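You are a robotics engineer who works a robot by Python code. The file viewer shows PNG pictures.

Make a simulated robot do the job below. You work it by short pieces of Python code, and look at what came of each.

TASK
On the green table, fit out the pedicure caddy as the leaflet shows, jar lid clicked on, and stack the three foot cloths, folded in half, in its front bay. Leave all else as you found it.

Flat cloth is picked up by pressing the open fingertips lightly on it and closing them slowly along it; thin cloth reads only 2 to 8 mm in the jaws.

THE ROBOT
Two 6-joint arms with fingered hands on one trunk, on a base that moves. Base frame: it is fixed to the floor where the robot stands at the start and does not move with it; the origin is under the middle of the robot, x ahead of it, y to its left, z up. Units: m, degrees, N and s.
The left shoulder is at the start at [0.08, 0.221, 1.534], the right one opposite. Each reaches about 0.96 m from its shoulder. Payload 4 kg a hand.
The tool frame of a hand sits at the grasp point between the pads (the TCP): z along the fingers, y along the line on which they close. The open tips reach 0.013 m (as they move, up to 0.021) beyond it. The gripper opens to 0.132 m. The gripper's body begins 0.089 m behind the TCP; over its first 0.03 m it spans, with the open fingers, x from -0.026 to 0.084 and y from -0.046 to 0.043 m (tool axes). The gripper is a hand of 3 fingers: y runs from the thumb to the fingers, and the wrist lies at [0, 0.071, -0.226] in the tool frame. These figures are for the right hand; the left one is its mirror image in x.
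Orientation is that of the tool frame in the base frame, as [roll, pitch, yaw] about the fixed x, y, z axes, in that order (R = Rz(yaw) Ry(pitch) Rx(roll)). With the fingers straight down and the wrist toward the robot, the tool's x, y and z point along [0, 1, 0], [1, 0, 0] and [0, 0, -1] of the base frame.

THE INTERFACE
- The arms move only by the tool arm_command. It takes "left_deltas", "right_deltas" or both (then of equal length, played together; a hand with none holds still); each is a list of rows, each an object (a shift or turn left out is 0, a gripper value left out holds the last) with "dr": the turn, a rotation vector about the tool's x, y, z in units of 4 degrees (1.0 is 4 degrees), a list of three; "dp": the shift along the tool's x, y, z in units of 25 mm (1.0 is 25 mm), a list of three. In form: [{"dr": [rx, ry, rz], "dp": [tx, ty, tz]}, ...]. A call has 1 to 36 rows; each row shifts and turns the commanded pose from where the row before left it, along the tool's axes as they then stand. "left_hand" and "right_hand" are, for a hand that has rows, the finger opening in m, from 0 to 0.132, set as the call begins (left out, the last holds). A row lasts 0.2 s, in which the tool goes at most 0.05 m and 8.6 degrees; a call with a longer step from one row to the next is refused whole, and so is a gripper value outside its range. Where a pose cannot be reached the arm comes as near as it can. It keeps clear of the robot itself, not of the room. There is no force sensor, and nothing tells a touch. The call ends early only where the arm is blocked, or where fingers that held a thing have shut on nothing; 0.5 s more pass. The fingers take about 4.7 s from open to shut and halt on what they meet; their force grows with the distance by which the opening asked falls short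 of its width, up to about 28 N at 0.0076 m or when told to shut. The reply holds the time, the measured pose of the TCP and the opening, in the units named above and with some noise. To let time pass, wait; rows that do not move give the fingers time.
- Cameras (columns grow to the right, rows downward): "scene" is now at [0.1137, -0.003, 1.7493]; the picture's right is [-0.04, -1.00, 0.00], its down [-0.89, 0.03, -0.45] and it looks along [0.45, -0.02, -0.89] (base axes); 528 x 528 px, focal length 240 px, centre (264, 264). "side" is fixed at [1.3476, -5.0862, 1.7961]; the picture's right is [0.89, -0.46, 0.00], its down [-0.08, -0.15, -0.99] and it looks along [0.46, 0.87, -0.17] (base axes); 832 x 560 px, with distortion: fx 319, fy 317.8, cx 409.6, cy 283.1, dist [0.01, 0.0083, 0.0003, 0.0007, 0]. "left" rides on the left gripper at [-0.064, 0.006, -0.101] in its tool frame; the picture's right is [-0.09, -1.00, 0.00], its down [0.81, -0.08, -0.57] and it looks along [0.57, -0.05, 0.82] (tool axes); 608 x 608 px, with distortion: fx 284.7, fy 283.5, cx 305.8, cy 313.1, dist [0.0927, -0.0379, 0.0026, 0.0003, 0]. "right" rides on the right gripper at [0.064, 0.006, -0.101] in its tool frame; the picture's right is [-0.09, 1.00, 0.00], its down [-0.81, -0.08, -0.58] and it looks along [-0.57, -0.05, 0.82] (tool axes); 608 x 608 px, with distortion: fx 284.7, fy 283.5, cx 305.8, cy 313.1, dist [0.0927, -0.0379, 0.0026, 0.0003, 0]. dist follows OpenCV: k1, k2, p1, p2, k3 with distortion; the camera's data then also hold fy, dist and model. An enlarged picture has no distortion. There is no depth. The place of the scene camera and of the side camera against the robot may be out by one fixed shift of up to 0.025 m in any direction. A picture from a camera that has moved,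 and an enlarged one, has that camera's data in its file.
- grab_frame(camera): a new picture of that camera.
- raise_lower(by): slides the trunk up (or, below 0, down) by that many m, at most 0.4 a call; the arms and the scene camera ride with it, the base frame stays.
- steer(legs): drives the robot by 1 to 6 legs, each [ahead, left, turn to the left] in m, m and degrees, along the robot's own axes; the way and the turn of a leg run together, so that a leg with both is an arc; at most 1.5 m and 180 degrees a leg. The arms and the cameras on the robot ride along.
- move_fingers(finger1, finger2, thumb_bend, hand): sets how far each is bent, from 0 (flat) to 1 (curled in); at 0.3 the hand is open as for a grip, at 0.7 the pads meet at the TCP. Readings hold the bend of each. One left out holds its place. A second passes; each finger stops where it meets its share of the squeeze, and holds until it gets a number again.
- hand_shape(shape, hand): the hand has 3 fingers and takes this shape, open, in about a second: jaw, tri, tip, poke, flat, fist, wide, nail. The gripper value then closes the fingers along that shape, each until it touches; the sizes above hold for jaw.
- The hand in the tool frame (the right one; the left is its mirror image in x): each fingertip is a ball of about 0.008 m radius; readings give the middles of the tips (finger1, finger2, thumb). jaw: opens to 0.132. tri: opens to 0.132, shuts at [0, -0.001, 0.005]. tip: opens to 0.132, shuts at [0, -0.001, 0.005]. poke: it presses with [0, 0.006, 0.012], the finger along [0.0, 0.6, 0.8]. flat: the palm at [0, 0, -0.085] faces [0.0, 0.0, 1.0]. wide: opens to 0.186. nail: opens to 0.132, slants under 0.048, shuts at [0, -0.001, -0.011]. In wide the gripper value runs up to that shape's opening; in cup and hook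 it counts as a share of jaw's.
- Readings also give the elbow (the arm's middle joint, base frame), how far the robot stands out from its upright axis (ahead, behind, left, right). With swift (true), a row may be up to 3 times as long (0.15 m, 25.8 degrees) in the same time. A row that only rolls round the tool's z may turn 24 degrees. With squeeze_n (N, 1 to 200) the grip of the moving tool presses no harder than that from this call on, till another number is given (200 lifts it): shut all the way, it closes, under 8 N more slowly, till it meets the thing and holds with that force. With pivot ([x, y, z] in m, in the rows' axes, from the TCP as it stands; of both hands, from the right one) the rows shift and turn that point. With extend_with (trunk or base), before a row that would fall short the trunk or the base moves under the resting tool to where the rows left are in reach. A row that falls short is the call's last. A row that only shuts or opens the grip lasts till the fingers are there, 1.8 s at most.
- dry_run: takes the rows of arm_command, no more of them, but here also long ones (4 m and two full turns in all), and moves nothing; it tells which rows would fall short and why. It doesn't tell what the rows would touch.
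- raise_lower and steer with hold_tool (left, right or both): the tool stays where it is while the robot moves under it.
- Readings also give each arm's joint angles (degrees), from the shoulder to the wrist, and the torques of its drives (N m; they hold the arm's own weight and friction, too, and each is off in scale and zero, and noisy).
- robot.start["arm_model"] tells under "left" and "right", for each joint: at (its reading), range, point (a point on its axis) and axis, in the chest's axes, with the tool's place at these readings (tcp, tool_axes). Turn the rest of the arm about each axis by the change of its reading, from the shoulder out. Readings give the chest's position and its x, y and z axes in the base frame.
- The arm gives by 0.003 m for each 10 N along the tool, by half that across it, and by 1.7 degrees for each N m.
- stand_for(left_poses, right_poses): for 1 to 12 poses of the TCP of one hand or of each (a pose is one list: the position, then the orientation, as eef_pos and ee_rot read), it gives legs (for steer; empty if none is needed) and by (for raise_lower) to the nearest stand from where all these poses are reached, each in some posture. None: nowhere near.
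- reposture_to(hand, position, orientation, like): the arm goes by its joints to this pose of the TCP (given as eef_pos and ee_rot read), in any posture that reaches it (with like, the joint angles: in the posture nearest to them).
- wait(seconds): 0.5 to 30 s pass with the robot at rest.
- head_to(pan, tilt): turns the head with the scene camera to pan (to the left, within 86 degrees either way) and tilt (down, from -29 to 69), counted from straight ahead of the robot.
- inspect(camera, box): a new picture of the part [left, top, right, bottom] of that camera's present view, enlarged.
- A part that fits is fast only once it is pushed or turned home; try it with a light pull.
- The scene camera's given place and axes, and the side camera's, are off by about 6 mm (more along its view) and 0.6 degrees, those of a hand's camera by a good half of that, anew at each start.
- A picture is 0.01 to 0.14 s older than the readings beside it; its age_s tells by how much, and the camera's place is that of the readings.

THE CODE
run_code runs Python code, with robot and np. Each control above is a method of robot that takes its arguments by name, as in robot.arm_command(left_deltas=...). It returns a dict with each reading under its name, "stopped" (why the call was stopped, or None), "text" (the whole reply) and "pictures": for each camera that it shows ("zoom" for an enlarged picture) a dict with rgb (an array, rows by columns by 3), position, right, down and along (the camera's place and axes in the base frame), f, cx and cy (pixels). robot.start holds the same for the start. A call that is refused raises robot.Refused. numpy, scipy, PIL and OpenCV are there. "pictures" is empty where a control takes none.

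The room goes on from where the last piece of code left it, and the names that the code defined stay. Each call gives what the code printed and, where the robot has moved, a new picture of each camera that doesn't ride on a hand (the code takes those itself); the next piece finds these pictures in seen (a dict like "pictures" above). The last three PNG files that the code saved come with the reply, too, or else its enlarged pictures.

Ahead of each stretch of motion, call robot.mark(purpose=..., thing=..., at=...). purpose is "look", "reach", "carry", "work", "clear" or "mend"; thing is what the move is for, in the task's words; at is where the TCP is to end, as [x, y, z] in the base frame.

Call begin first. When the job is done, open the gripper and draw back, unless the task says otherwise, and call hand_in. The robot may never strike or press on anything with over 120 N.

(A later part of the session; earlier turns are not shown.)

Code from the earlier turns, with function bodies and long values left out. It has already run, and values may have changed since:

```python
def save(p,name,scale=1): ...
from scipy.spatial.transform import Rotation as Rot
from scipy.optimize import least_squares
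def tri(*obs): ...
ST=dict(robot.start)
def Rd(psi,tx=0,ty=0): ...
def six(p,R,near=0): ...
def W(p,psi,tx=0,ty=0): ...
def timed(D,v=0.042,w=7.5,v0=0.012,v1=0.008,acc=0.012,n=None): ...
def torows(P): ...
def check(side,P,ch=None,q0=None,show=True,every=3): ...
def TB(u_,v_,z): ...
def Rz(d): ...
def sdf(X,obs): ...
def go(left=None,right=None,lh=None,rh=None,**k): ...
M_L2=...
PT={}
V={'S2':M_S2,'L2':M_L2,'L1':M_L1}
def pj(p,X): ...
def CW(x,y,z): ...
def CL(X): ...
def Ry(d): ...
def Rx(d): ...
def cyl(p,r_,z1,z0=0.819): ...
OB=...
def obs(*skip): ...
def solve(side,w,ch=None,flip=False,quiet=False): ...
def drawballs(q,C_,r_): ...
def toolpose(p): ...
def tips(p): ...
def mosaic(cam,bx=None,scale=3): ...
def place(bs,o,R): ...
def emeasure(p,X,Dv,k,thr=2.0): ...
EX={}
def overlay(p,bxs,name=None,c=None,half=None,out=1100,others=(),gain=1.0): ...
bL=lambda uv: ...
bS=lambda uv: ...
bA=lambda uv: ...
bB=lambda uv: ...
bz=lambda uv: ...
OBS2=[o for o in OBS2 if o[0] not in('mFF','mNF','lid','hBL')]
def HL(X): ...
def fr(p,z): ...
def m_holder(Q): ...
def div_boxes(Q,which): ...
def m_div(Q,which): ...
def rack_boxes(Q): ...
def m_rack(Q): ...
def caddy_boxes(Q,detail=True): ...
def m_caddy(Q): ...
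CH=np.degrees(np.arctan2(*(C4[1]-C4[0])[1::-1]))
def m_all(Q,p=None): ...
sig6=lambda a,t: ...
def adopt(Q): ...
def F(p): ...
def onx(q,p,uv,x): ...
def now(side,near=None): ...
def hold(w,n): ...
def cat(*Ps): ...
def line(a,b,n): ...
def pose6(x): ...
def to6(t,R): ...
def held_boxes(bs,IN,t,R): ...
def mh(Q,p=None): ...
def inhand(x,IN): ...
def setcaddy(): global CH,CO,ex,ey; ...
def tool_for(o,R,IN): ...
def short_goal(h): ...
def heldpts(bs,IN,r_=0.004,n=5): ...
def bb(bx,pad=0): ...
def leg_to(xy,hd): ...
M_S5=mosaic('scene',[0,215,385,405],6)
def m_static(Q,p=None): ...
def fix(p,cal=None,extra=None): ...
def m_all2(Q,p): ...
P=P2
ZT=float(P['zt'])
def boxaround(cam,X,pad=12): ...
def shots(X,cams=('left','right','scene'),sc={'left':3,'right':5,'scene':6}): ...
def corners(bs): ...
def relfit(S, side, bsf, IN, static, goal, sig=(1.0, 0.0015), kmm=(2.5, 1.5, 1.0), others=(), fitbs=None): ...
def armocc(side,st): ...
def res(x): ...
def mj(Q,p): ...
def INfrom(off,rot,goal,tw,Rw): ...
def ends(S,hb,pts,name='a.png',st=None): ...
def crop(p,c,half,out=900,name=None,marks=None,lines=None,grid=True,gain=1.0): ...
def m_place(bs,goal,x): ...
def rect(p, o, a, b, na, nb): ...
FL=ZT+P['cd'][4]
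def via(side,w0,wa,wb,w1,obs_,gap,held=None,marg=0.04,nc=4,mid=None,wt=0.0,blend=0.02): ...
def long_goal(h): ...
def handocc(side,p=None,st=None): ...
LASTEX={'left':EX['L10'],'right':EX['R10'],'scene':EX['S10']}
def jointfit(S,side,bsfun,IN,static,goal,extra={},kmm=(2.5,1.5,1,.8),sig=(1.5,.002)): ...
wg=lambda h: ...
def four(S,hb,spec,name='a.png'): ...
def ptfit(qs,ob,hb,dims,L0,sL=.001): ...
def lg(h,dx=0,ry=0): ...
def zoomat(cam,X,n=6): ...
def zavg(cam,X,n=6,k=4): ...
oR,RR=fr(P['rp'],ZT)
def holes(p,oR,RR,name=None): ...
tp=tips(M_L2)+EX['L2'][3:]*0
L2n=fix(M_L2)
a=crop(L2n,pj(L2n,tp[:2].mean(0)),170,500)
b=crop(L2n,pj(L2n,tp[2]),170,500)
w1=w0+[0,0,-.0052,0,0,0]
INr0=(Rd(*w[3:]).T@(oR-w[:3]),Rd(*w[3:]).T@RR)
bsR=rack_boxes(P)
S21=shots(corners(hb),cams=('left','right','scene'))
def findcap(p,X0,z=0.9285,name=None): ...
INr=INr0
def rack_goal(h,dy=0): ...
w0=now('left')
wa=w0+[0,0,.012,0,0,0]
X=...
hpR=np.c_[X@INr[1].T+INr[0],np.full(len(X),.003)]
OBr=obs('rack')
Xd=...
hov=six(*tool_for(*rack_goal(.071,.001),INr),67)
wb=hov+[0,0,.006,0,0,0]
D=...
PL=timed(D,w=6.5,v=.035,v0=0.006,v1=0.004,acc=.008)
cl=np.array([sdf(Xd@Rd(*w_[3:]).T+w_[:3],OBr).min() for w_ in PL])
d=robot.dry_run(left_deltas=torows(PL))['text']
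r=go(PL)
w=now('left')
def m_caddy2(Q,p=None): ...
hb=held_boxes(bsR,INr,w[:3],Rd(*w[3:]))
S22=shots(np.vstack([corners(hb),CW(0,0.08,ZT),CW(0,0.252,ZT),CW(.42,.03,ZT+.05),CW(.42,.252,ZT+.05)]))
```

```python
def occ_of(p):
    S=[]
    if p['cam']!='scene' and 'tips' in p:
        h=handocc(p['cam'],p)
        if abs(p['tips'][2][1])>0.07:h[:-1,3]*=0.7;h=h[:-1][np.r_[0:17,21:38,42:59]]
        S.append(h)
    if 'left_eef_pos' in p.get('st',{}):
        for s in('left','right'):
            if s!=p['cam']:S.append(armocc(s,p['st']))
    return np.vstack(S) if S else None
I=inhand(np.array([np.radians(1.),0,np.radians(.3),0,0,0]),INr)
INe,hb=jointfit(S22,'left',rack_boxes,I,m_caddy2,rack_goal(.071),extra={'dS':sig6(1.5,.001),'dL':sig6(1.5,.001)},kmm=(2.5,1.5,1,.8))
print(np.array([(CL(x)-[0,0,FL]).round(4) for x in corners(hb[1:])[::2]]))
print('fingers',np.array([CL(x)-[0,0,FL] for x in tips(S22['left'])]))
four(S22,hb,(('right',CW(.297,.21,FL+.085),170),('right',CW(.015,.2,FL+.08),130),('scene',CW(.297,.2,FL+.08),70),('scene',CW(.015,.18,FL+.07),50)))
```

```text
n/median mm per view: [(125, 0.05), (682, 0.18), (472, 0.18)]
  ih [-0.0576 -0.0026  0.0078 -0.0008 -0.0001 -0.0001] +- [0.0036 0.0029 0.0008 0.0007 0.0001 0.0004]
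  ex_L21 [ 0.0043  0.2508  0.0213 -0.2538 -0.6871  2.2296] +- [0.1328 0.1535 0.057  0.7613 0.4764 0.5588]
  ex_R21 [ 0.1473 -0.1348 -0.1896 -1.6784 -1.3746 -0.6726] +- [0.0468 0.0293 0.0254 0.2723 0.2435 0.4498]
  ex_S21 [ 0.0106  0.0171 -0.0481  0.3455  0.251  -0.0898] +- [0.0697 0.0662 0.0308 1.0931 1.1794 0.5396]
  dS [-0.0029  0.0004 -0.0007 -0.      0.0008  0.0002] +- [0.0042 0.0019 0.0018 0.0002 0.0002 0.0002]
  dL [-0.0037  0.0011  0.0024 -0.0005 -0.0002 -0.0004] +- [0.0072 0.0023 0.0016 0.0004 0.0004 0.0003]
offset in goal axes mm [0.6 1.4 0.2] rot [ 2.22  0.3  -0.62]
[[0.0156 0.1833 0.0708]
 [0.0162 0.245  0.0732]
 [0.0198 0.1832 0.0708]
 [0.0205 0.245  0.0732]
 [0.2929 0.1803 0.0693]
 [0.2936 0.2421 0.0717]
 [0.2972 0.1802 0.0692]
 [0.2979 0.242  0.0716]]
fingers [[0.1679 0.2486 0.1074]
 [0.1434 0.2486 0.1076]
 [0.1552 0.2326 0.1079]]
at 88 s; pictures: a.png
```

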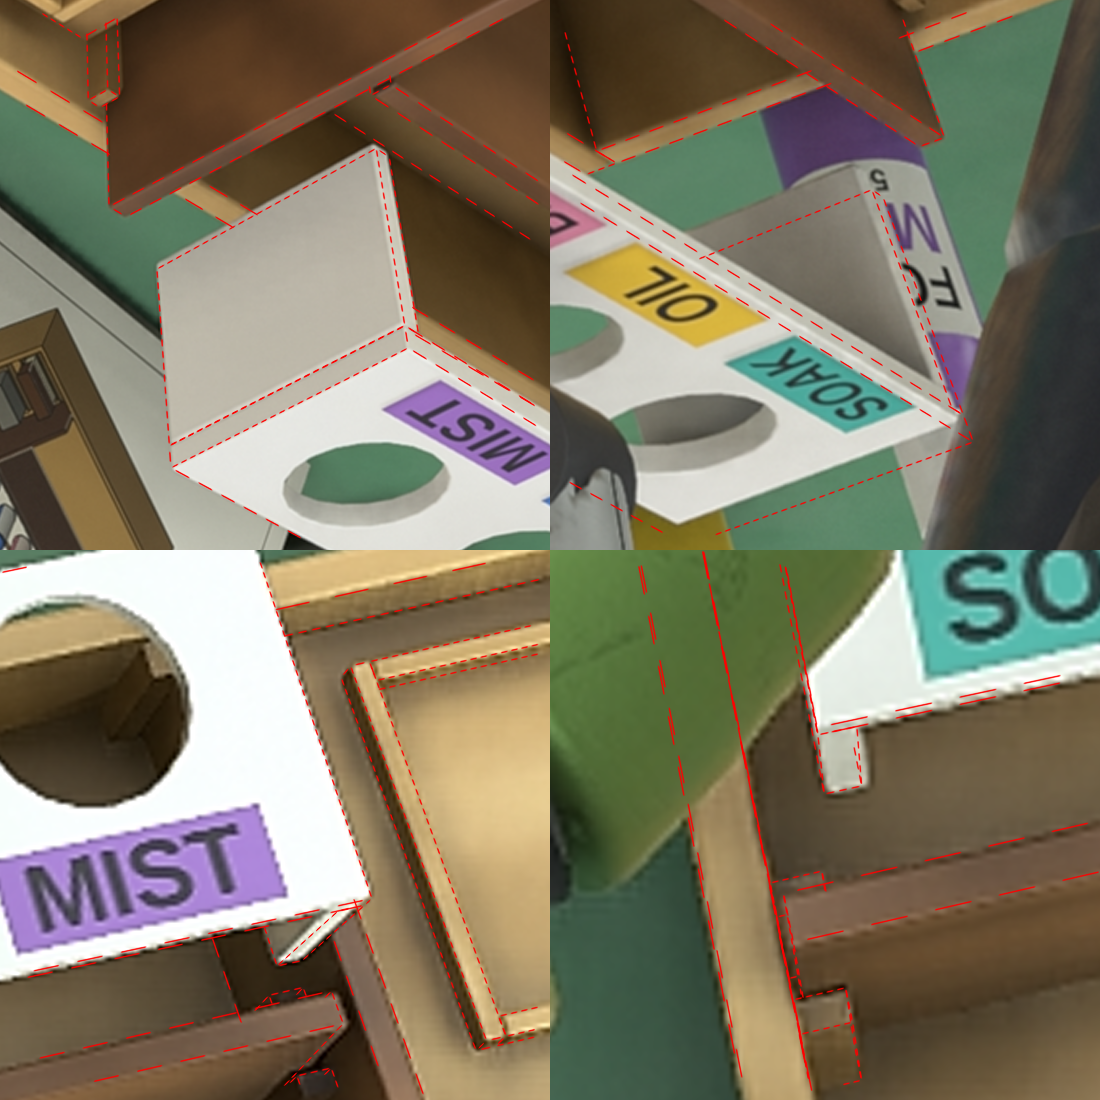

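```python
spec=(('right',CW(.297,.21,FL+.085),170),('right',CW(.015,.2,FL+.08),130),('scene',CW(.297,.2,FL+.08),70),('scene',CW(.015,.18,FL+.07),50))
qs=[crop(F(S22[c]),pj(F(S22[c]),X),h,550) for c,X,h in spec]
ob=[(0,(1,-1,0),(377,145)),(0,(1,1,0),(157,265)),(0,(1,-1,1),(407,349)),(0,(1,1,1),(172,467)),(1,(-1,-1,1),(413,414)),(1,(-1,1,1),(128,523)),(1,(-.971,-1,0),(303,168)),(2,(1,-1,1),(371,345)),(2,(1,-1,0),(288,413)),(3,(-1,-1,1),(268,178)),(3,(-1,-1,0),(275,245))]
def ptfit2(qs,ob,o0,R0_,dims,sL=.001):
    def res(x):
        R=R0_@Rot.from_rotvec(x[:3]).as_matrix();o=o0+R0_@x[3:6];e=[]
        for i,s,uv in ob:
            X=o+R@(np.array(s)*[x[6]/2,dims[1]/2,dims[2]]);e.append((pj(qs[i],X)-uv)*((X-qs[i]['position'])@qs[i]['along'])/qs[i]['f']*1e3)
        return np.r_[np.concatenate(e)/0.3,x[:3]/np.radians(4),x[3:6]/.005,(x[6]-dims[0])/sL]
    s=least_squares(res,np.r_[np.zeros(6),dims[0]],x_scale=1e-3);x=s.x;print('res mm',(s.fun[:2*len(ob)]*.3).round(1),'L',x[6].round(4))
    return o0+R0_@x[3:6],R0_@Rot.from_rotvec(x[:3]).as_matrix()
g_=rack_goal(.071);o,R=ptfit2(qs,ob,*g_,(.2817,.0618,.0424))
print(((o-g_[0])@g_[1]*1e3).round(1),Rot.from_matrix(g_[1].T@R).as_rotvec(degrees=True).round(2))
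hb=place(bsR,o,R);print(np.array([(CL(x)-[0,0,FL]).round(4) for x in corners(hb[1:])[::2]]));four(S22,hb,spec)
tw,Rw=toolpose(S22['left']);INe=(Rw.T@(o-tw),Rw.T@R);LASTEX['left']=np.zeros(6)
wg=lambda h:six(*tool_for(*rack_goal(h),INe),67)
for h in(.066,.01):
    w_=wg(h);solve('left',w_);print(w_,np.array([CL(x)-[0,0,FL] for x in np.array(ST['left_fingertips'])@Rd(*w_[3:]).T+w_[:3]]))
```

```text
res mm [-0.4  0.2 -0.2  0.5  0.4 -0.7  0.1 -0.1 -0.5  0.5 -0.3 -0.3  1.2 -0.2 -1.3  0.6  1.3 -0.6 -0.2  0.1  0.2 -0.3] L 0.2807
[ 0.6  2.2 -2.3] [ 2.47 -0.38 -0.69]
[[0.0155 0.1842 0.0665]
 [0.0162 0.246  0.0692]
 [0.0198 0.1841 0.0665]
 [0.0205 0.2459 0.0692]
 [0.2929 0.1808 0.0683]
 [0.2936 0.2426 0.0709]
 [0.2972 0.1808 0.0683]
 [0.2979 0.2426 0.071 ]]
q [ -42.   17.   67.   29. -106.   57.] margin [ 65.  83.  57. 135.   9. 115.]
[ 0.6441  0.1429  0.9384 68.8348  3.7724 -0.6815] [[0.1671 0.2482 0.1031]
 [0.1426 0.2479 0.1034]
 [0.1546 0.232  0.1043]]
q [-42.  21.  52.  28. -96.  51.] margin [ 65.  87.  30. 136.  19. 121.]
[ 0.6441  0.1429  0.8824 68.8348  3.7724 -0.6815] [[0.1671 0.2482 0.0471]
 [0.1426 0.2479 0.0474]
 [0.1546 0.232  0.0483]]
at 88 s; pictures: a.png
```

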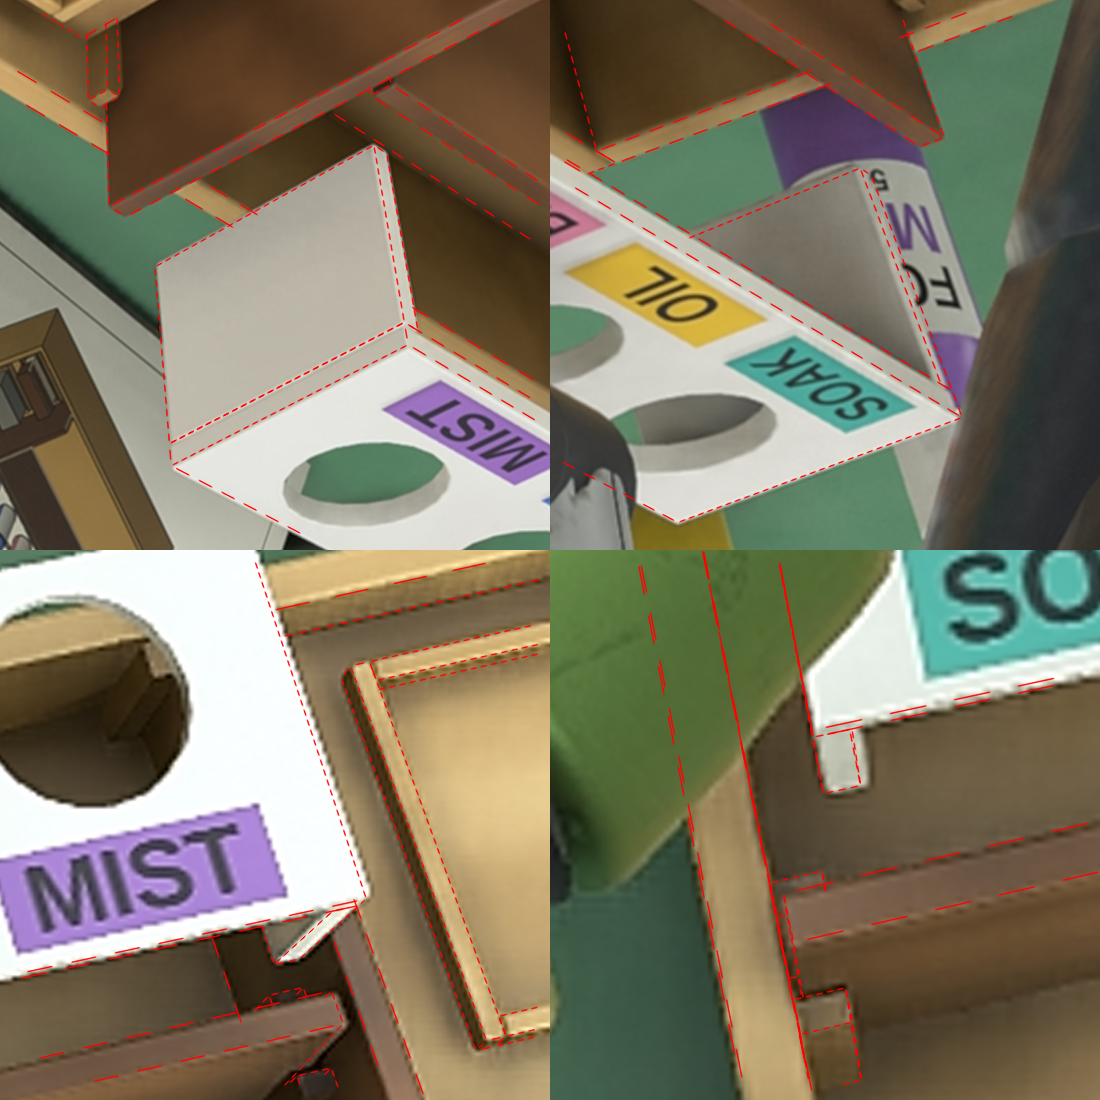

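```python
def rack_goal(h,dy=0): return CW(.1559,.2112+dy,FL+h),Rz(CH)
w0=now('left');PL=cat(line(w0,wg(.062),2),line(wg(.062),wg(.032),6))
r=go(PL);w=now('left');print(w-wg(.032),r['left_fingertips'])
hb=held_boxes(bsR,INe,w[:3],Rd(*w[3:]))
S23=shots(np.vstack([corners(hb),CW(0,0.12,ZT),CW(0,0.252,ZT)]),cams=('right','scene'))
for c in S23:EX[S23[c]['tag']]=LASTEX[c]
four(S23,hb,(('right',CW(.297,.21,FL+.06),170),('right',CW(.015,.2,FL+.06),130),('scene',CW(.297,.21,FL+.06),80),('scene',CW(.015,.19,FL+.06),60)))
```

```text
t 90.5 stopped None
left at [ 0.6429  0.1435  0.9046 68.5635  3.939  -0.364 ] err [-1.   0.6  0.2 -0.3  0.2  0.3] gap 0.0021 q [-41.9, 18.1, 0.0, 60.1, 28.5, -100.7, 53.9]
[-0.0004  0.0001  0.0002 -0.2688  0.1549  0.319 ] [[-0.012, 0.0072, 0.0038], [0.0114, 0.0063, 0.0033], [-0.0002, -0.0088, 0.0044]]
at 91 s; pictures: scene, side, a.png
```

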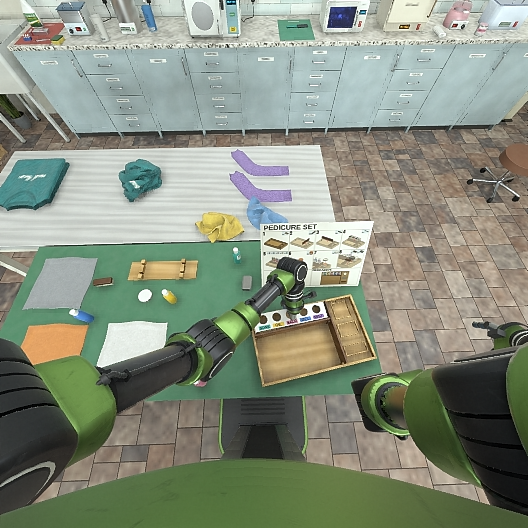

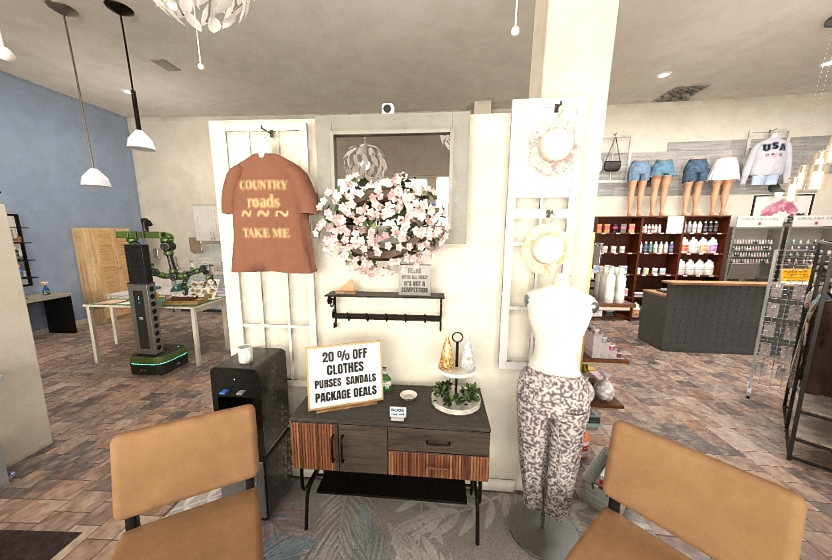

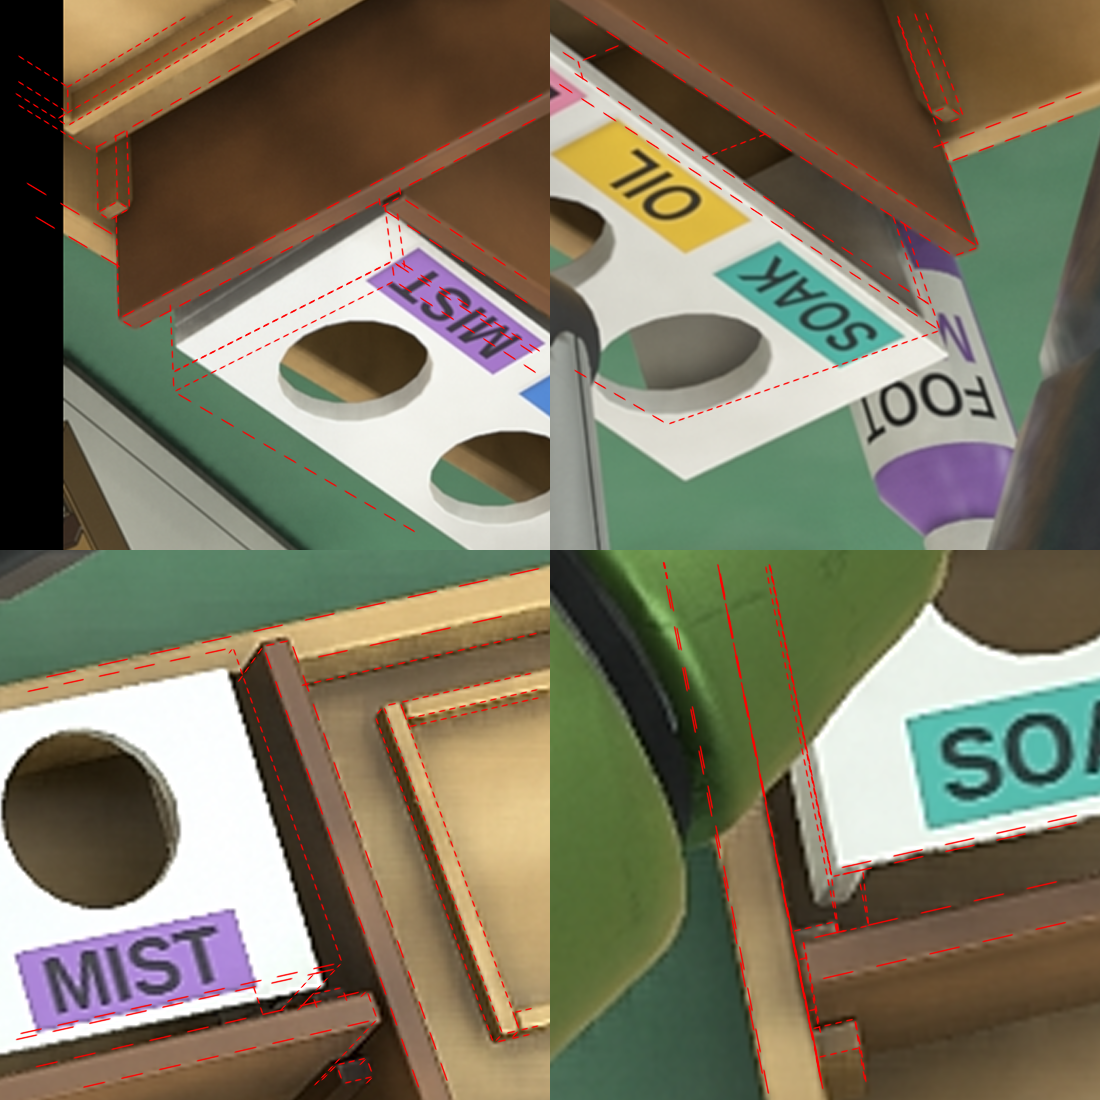

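```python
spec=(('right',CW(.297,.21,FL+.06),170),('right',CW(.015,.2,FL+.06),130),('scene',CW(.297,.21,FL+.06),80),('scene',CW(.015,.19,FL+.06),60))
qs=[crop(F(S23[c]),pj(F(S23[c]),X),h,550) for c,X,h in spec]
ob=[(0,(1,-1,1),(390,213)),(0,(1,1,1),(175,346)),(1,(-1,-1,1),(399,354)),(1,(-1,1,1),(136,480)),(2,(1,-1,1),(324,436)),(2,(1,1,1),(227,118)),(3,(-1,-1,1),(289,318)),(3,(-1,-1,0),(265,353))]
g_=rack_goal(.032);o,R=ptfit2(qs,ob,g_[0],g_[1]@Ry(4),(.2817,.0618,.0424))
print(((o-g_[0])@g_[1]*1e3).round(1),Rot.from_matrix(g_[1].T@R).as_rotvec(degrees=True).round(2))
hb=place(bsR,o,R);print(np.array([(CL(x)-[0,0,FL]).round(4) for x in corners(hb[1:])[::2]]));four(S23,hb,spec)
m=mosaic('left',[170,150,470,600],3);m['tag']='L23b';EX['L23b']=np.zeros(6);overlay(F(m),hb+m_caddy2(P),'b.png')
```

```text
res mm [-0.3 -0.2 -0.2  0.4  0.3  0.1 -0.3 -0.  -0.1  0.4 -0.1  0.  -0.3 -0.1  0.3  0.2] L 0.2817
[-3.2  3.1 -1.8] [ 5.59  4.43 -0.49]
[[0.0119 0.1841 0.0382]
 [0.0127 0.2457 0.0441]
 [0.0162 0.1841 0.0378]
 [0.017  0.2457 0.0438]
 [0.2885 0.1828 0.0167]
 [0.2893 0.2444 0.0227]
 [0.2928 0.1828 0.0163]
 [0.2935 0.2444 0.0223]]
at 91 s; pictures: a.png, b.png
```

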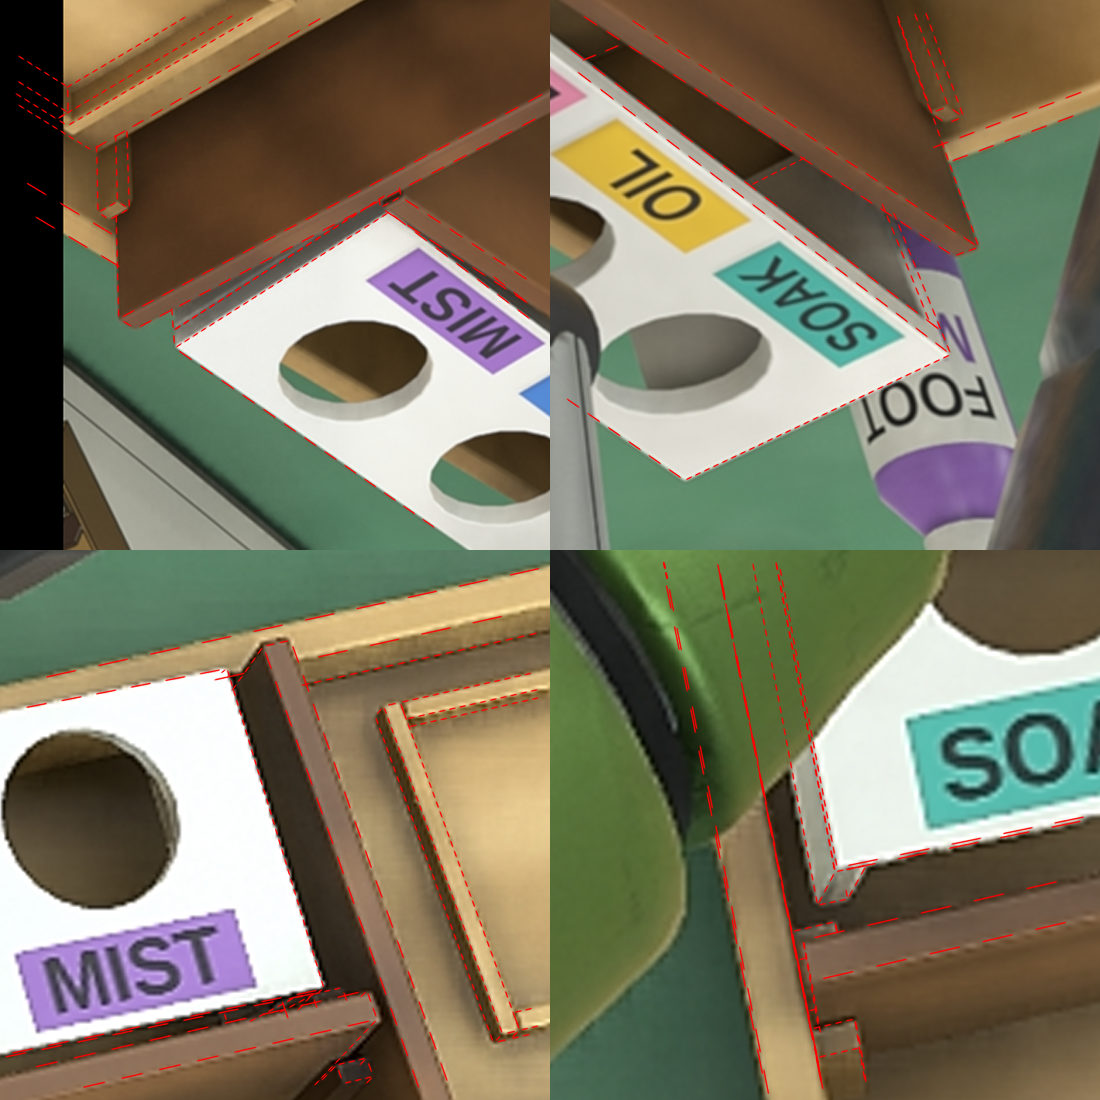

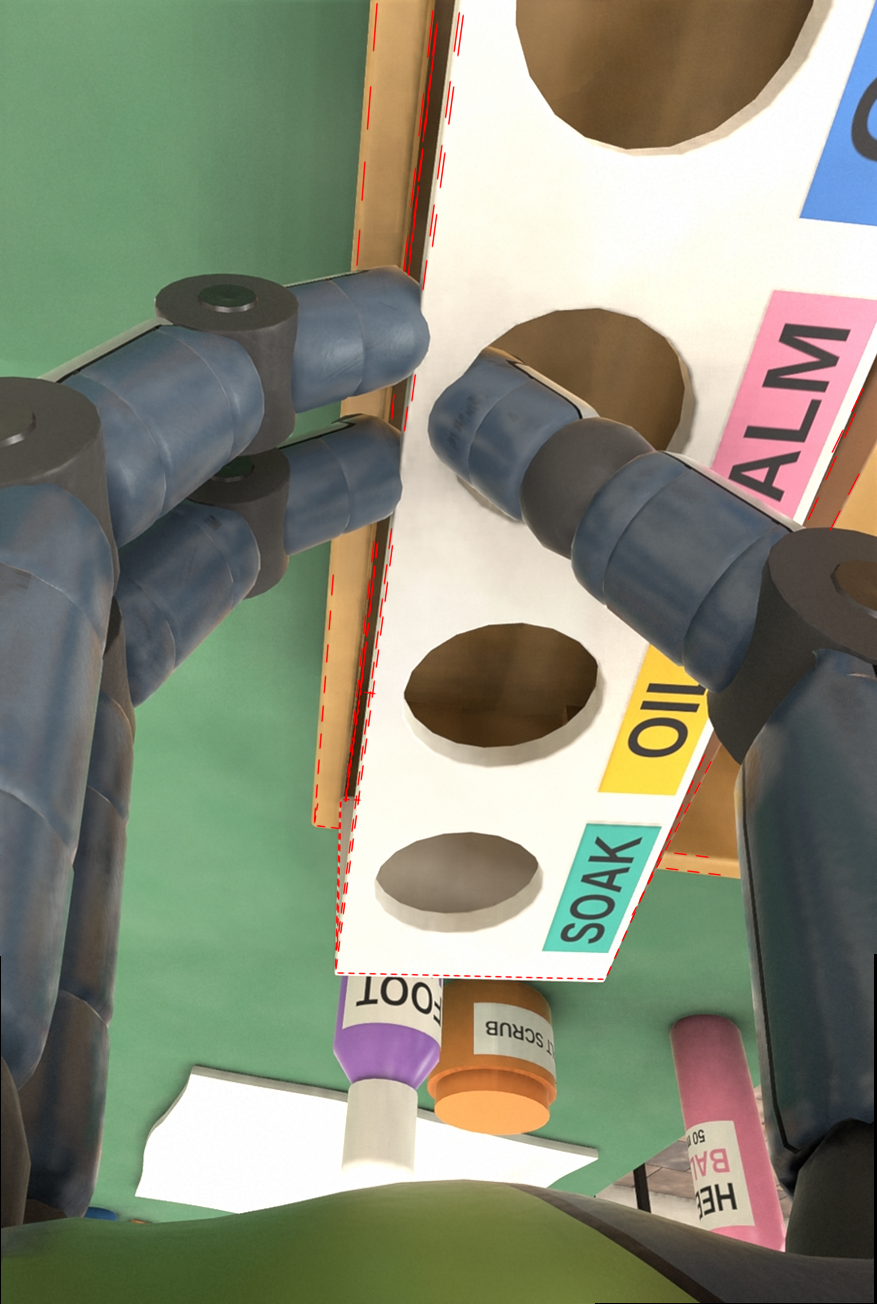

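```python
w0=now('left');tw,Rw=w0[:3],Rd(*w0[3:]);INe=(Rw.T@(o-tw),Rw.T@R)
gR_=Rz(CH)@Rx(0.8)@Ry(3.4);go_=CW(.1548,.2110,FL+.0335)
print(np.array([(CL(x)-[0,0,FL]).round(4) for x in corners(place(bsR,go_,gR_)[1:])[::2]]))
w1=six(*tool_for(go_,gR_,INe),67);print(CL(w0[:3]),CL(w1[:3]),w1[3:]-w0[3:]);solve('left',w1)
robot.mark(purpose='mend',thing='bottle rack',at=list(w1[:3]))
r=go(line(w0,w1,4));w=now('left');print(w-w1,r['left_fingertips'])
hb=held_boxes(bsR,INe,w[:3],Rd(*w[3:]))
S24=shots(np.vstack([corners(hb),CW(0,0.12,ZT),CW(0,0.252,ZT)]),cams=('right','scene'))
for c in S24:EX[S24[c]['tag']]=LASTEX[c]
four(S24,hb,spec)
m=mosaic('left',[170,150,470,600],3);m['tag']='L23b';overlay(F(m),hb+m_caddy2(P),'b.png',c=CW(.015,.22,FL+.06),half=260,out=800)
```

```text
[[0.0142 0.18   0.0414]
 [0.0142 0.2418 0.0423]
 [0.0185 0.18   0.0412]
 [0.0185 0.2418 0.042 ]
 [0.2911 0.1802 0.025 ]
 [0.2911 0.242  0.0258]
 [0.2954 0.1802 0.0247]
 [0.2954 0.242  0.0256]]
[0.1546 0.2395 0.9046] [0.1555 0.2398 0.9056] [ 0.632  -4.8089  0.8409]
q [ -40.   21.   55.   32. -102.   51.] margin [ 67.  87.  34. 132.  13. 121.]
t 91.8 stopped None
left at [ 0.644   0.1439  0.9051 69.4992 -0.878   0.2215] err [-0.5  0.9 -0.5  0.3  0.  -0.3] gap 0.0021 q [-39.8, 19.9, 0.0, 56.5, 32.2, -101.9, 52.1]
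[ 0.0001  0.0004 -0.0005  0.3001  0.0072 -0.2338] [[-0.012, 0.0072, 0.0038], [0.0114, 0.0063, 0.0033], [-0.0002, -0.0088, 0.0044]]
at 92 s; pictures: scene, side, a.png, b.png
```

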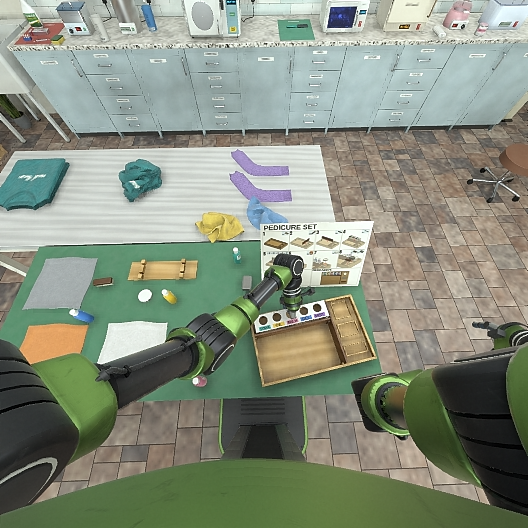

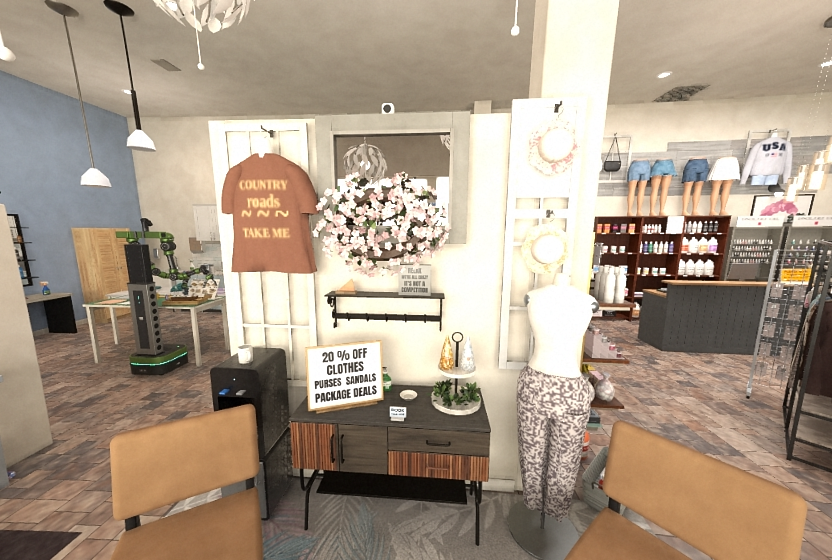

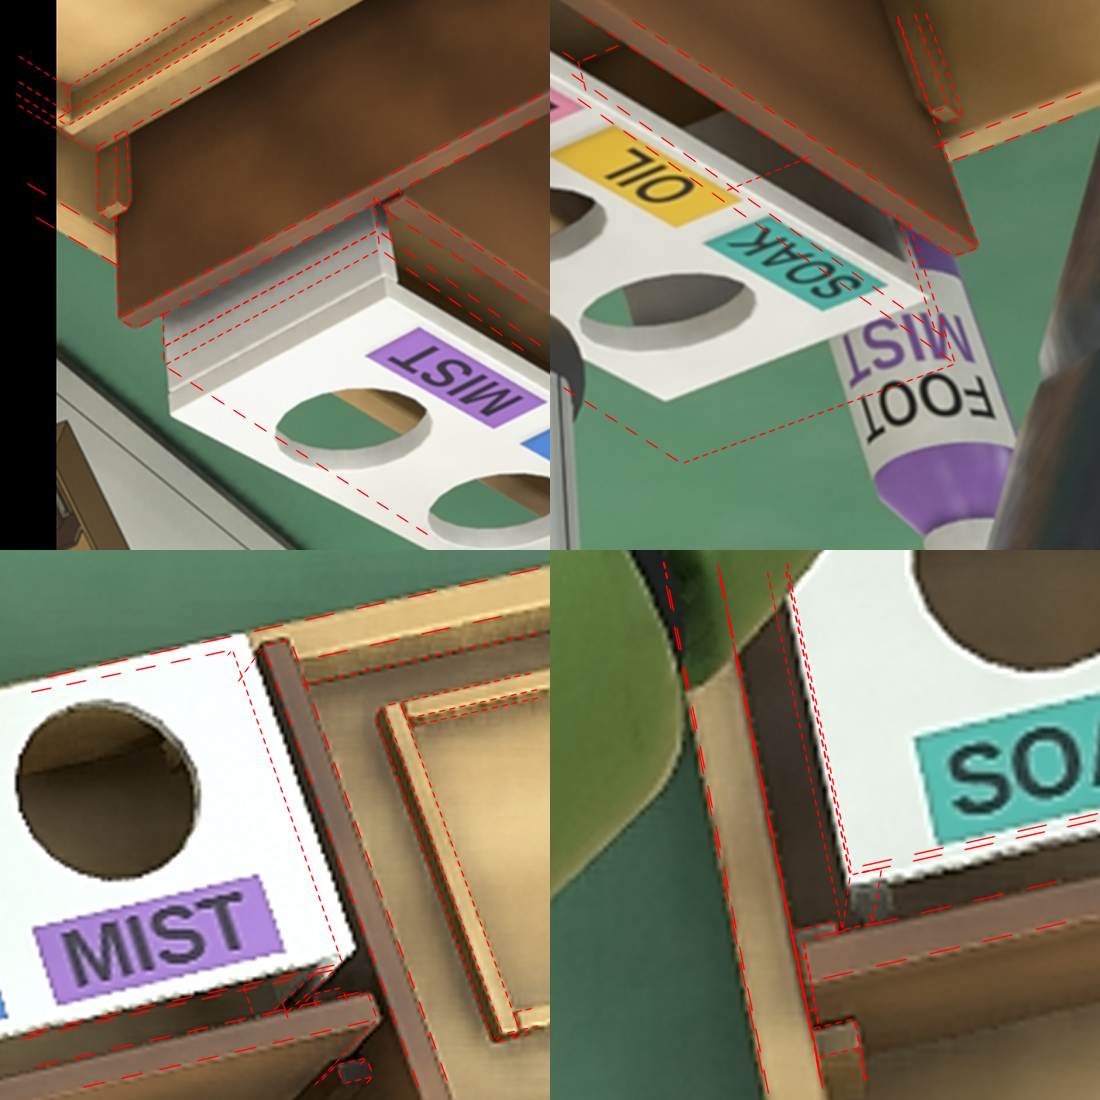

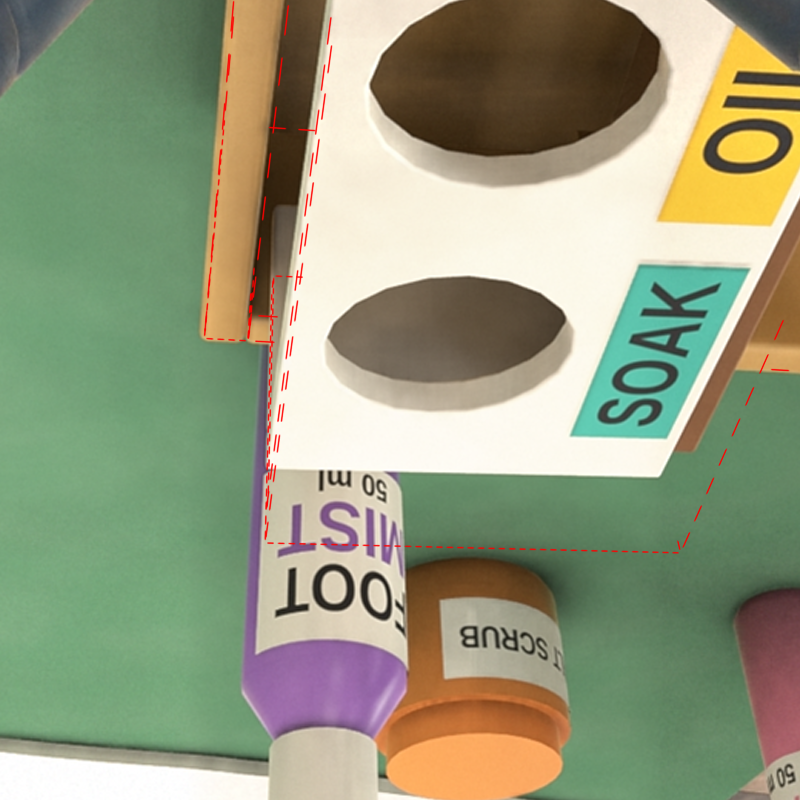

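```python
qs=[crop(F(S24[c]),pj(F(S24[c]),X),h,550) for c,X,h in spec]
ob=[(0,(1,-1,1),(388,296)),(0,(1,1,1),(171,413)),(1,(-1,-1,1),(378,302)),(1,(-1,1,1),(116,400)),(2,(1,-1,1),(355,398)),(2,(1,1,1),(245,82)),(3,(-1,-1,1),(298,332)),(3,(-1,-1,0),(308,371))]
o,R=ptfit2(qs,ob,g_[0],g_[1]@Ry(-2),(.2817,.0618,.0424))
print(((o-g_[0])@g_[1]*1e3).round(1),Rot.from_matrix(g_[1].T@R).as_rotvec(degrees=True).round(2))
hb=place(bsR,o,R);print(np.array([(CL(x)-[0,0,FL]).round(4) for x in corners(hb[1:])[::2]]));four(S24,hb,spec)
```

```text
res mm [-0.  -0.1 -0.7  0.4  0.2 -0.5 -0.8  0.8 -0.2  0.5 -0.   0.1 -0.4 -0.4  0.2  1.2] L 0.2817
[2.  1.2 0.5] [ 1.66 -1.36  0.05]
[[0.0172 0.1814 0.0282]
 [0.0171 0.2432 0.03  ]
 [0.0214 0.1814 0.0283]
 [0.0214 0.2432 0.0301]
 [0.2945 0.1816 0.0348]
 [0.2944 0.2434 0.0366]
 [0.2987 0.1816 0.0349]
 [0.2987 0.2434 0.0367]]
at 92 s; pictures: a.png
```

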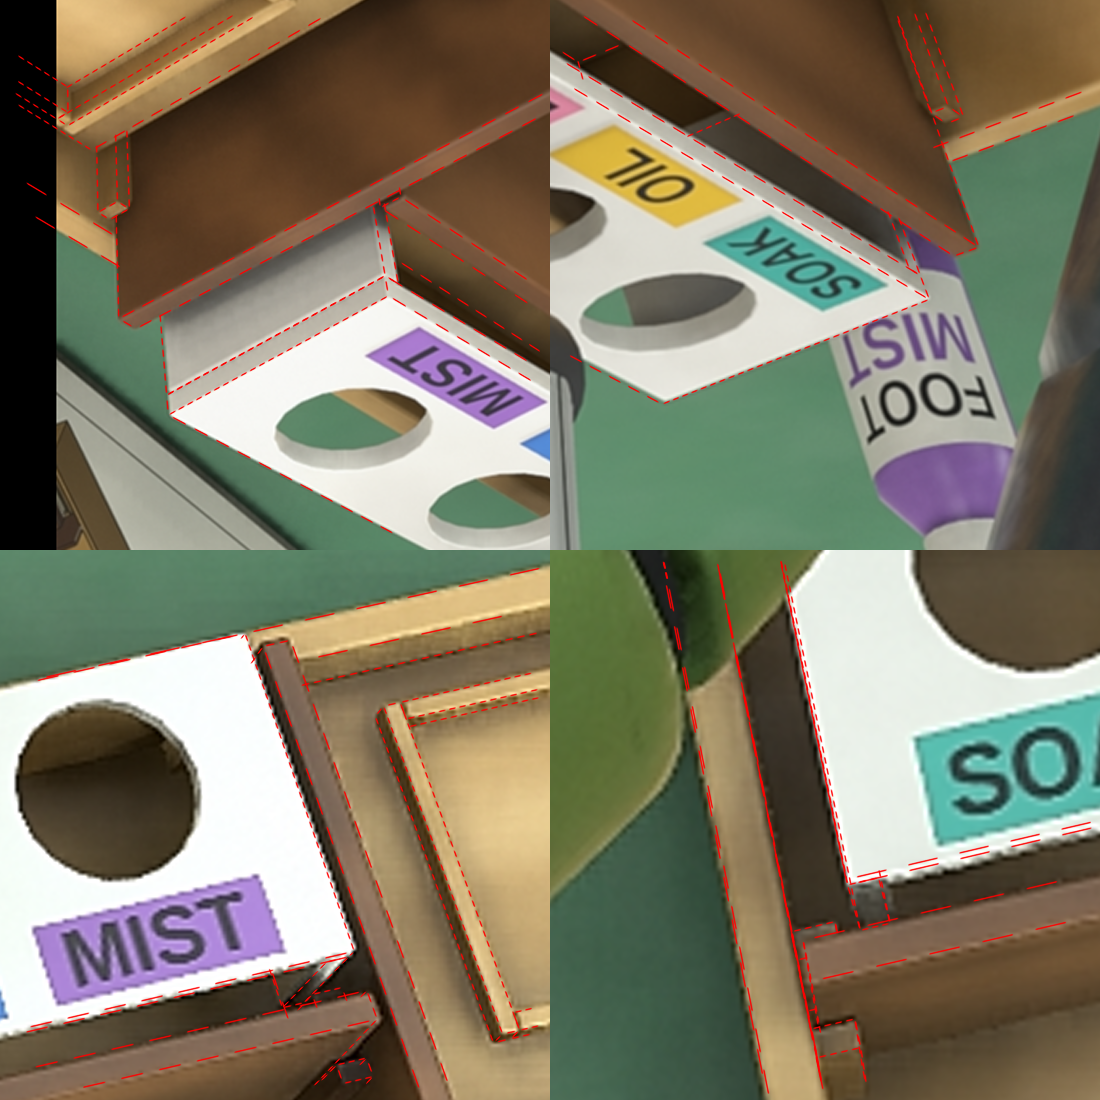

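```python
w0=now('left');tw,Rw=w0[:3],Rd(*w0[3:]);INe=(Rw.T@(o-tw),Rw.T@R)
wg=lambda h:six(*tool_for(CW(.1558,.2110,FL+h),Rz(CH),INe),67)
print(np.array([CL(x)-[0,0,FL] for x in np.array(ST['left_fingertips'])@Rd(*wg(.0135)[3:]).T+wg(.0135)[:3]]))
robot.mark(purpose='carry',thing='bottle rack',at=list(wg(.0135)[:3]));tq0=np.array(ST['left_joint torques'])
r=go(cat(line(w0,wg(.030),2),line(wg(.030),wg(.0125),4)));w=now('left');print(w-wg(.0125),r['left_fingertips'],np.array(r['left_joint torques'])-tq0)
hb=held_boxes(bsR,INe,w[:3],Rd(*w[3:]))
S25=shots(np.vstack([corners(hb),CW(0,0.12,ZT),CW(0,0.252,ZT)]),cams=('right','scene'))
for c in S25:EX[S25[c]['tag']]=LASTEX[c]
four(S25,hb,spec)
overlay(F(S25['right']),hb+m_caddy2(P),'b.png',c=w[:3],half=150,out=800)
```

```text
[[0.1661 0.2473 0.0505]
 [0.1428 0.2459 0.0516]
 [0.1547 0.231  0.0509]]
t 93.6 stopped None
left at [ 0.6428  0.1442  0.8854 69.425  -2.0471  1.9438] err [-0.7  0.6  1.  -0.  -0.1 -0.2] gap 0.0021 q [-39.4, 23.5, 0.0, 46.9, 32.2, -98.9, 49.4]
[-0.0002  0.      0.001  -0.023  -0.1771 -0.1624] [[-0.012, 0.0072, 0.0038], [0.0114, 0.0063, 0.0033], [-0.0002, -0.0088, 0.0044]] [-0.27  0.22  0.16 -0.82 -0.16  0.12 -0.09]
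at 94 s; pictures: scene, side, a.png, b.png
```

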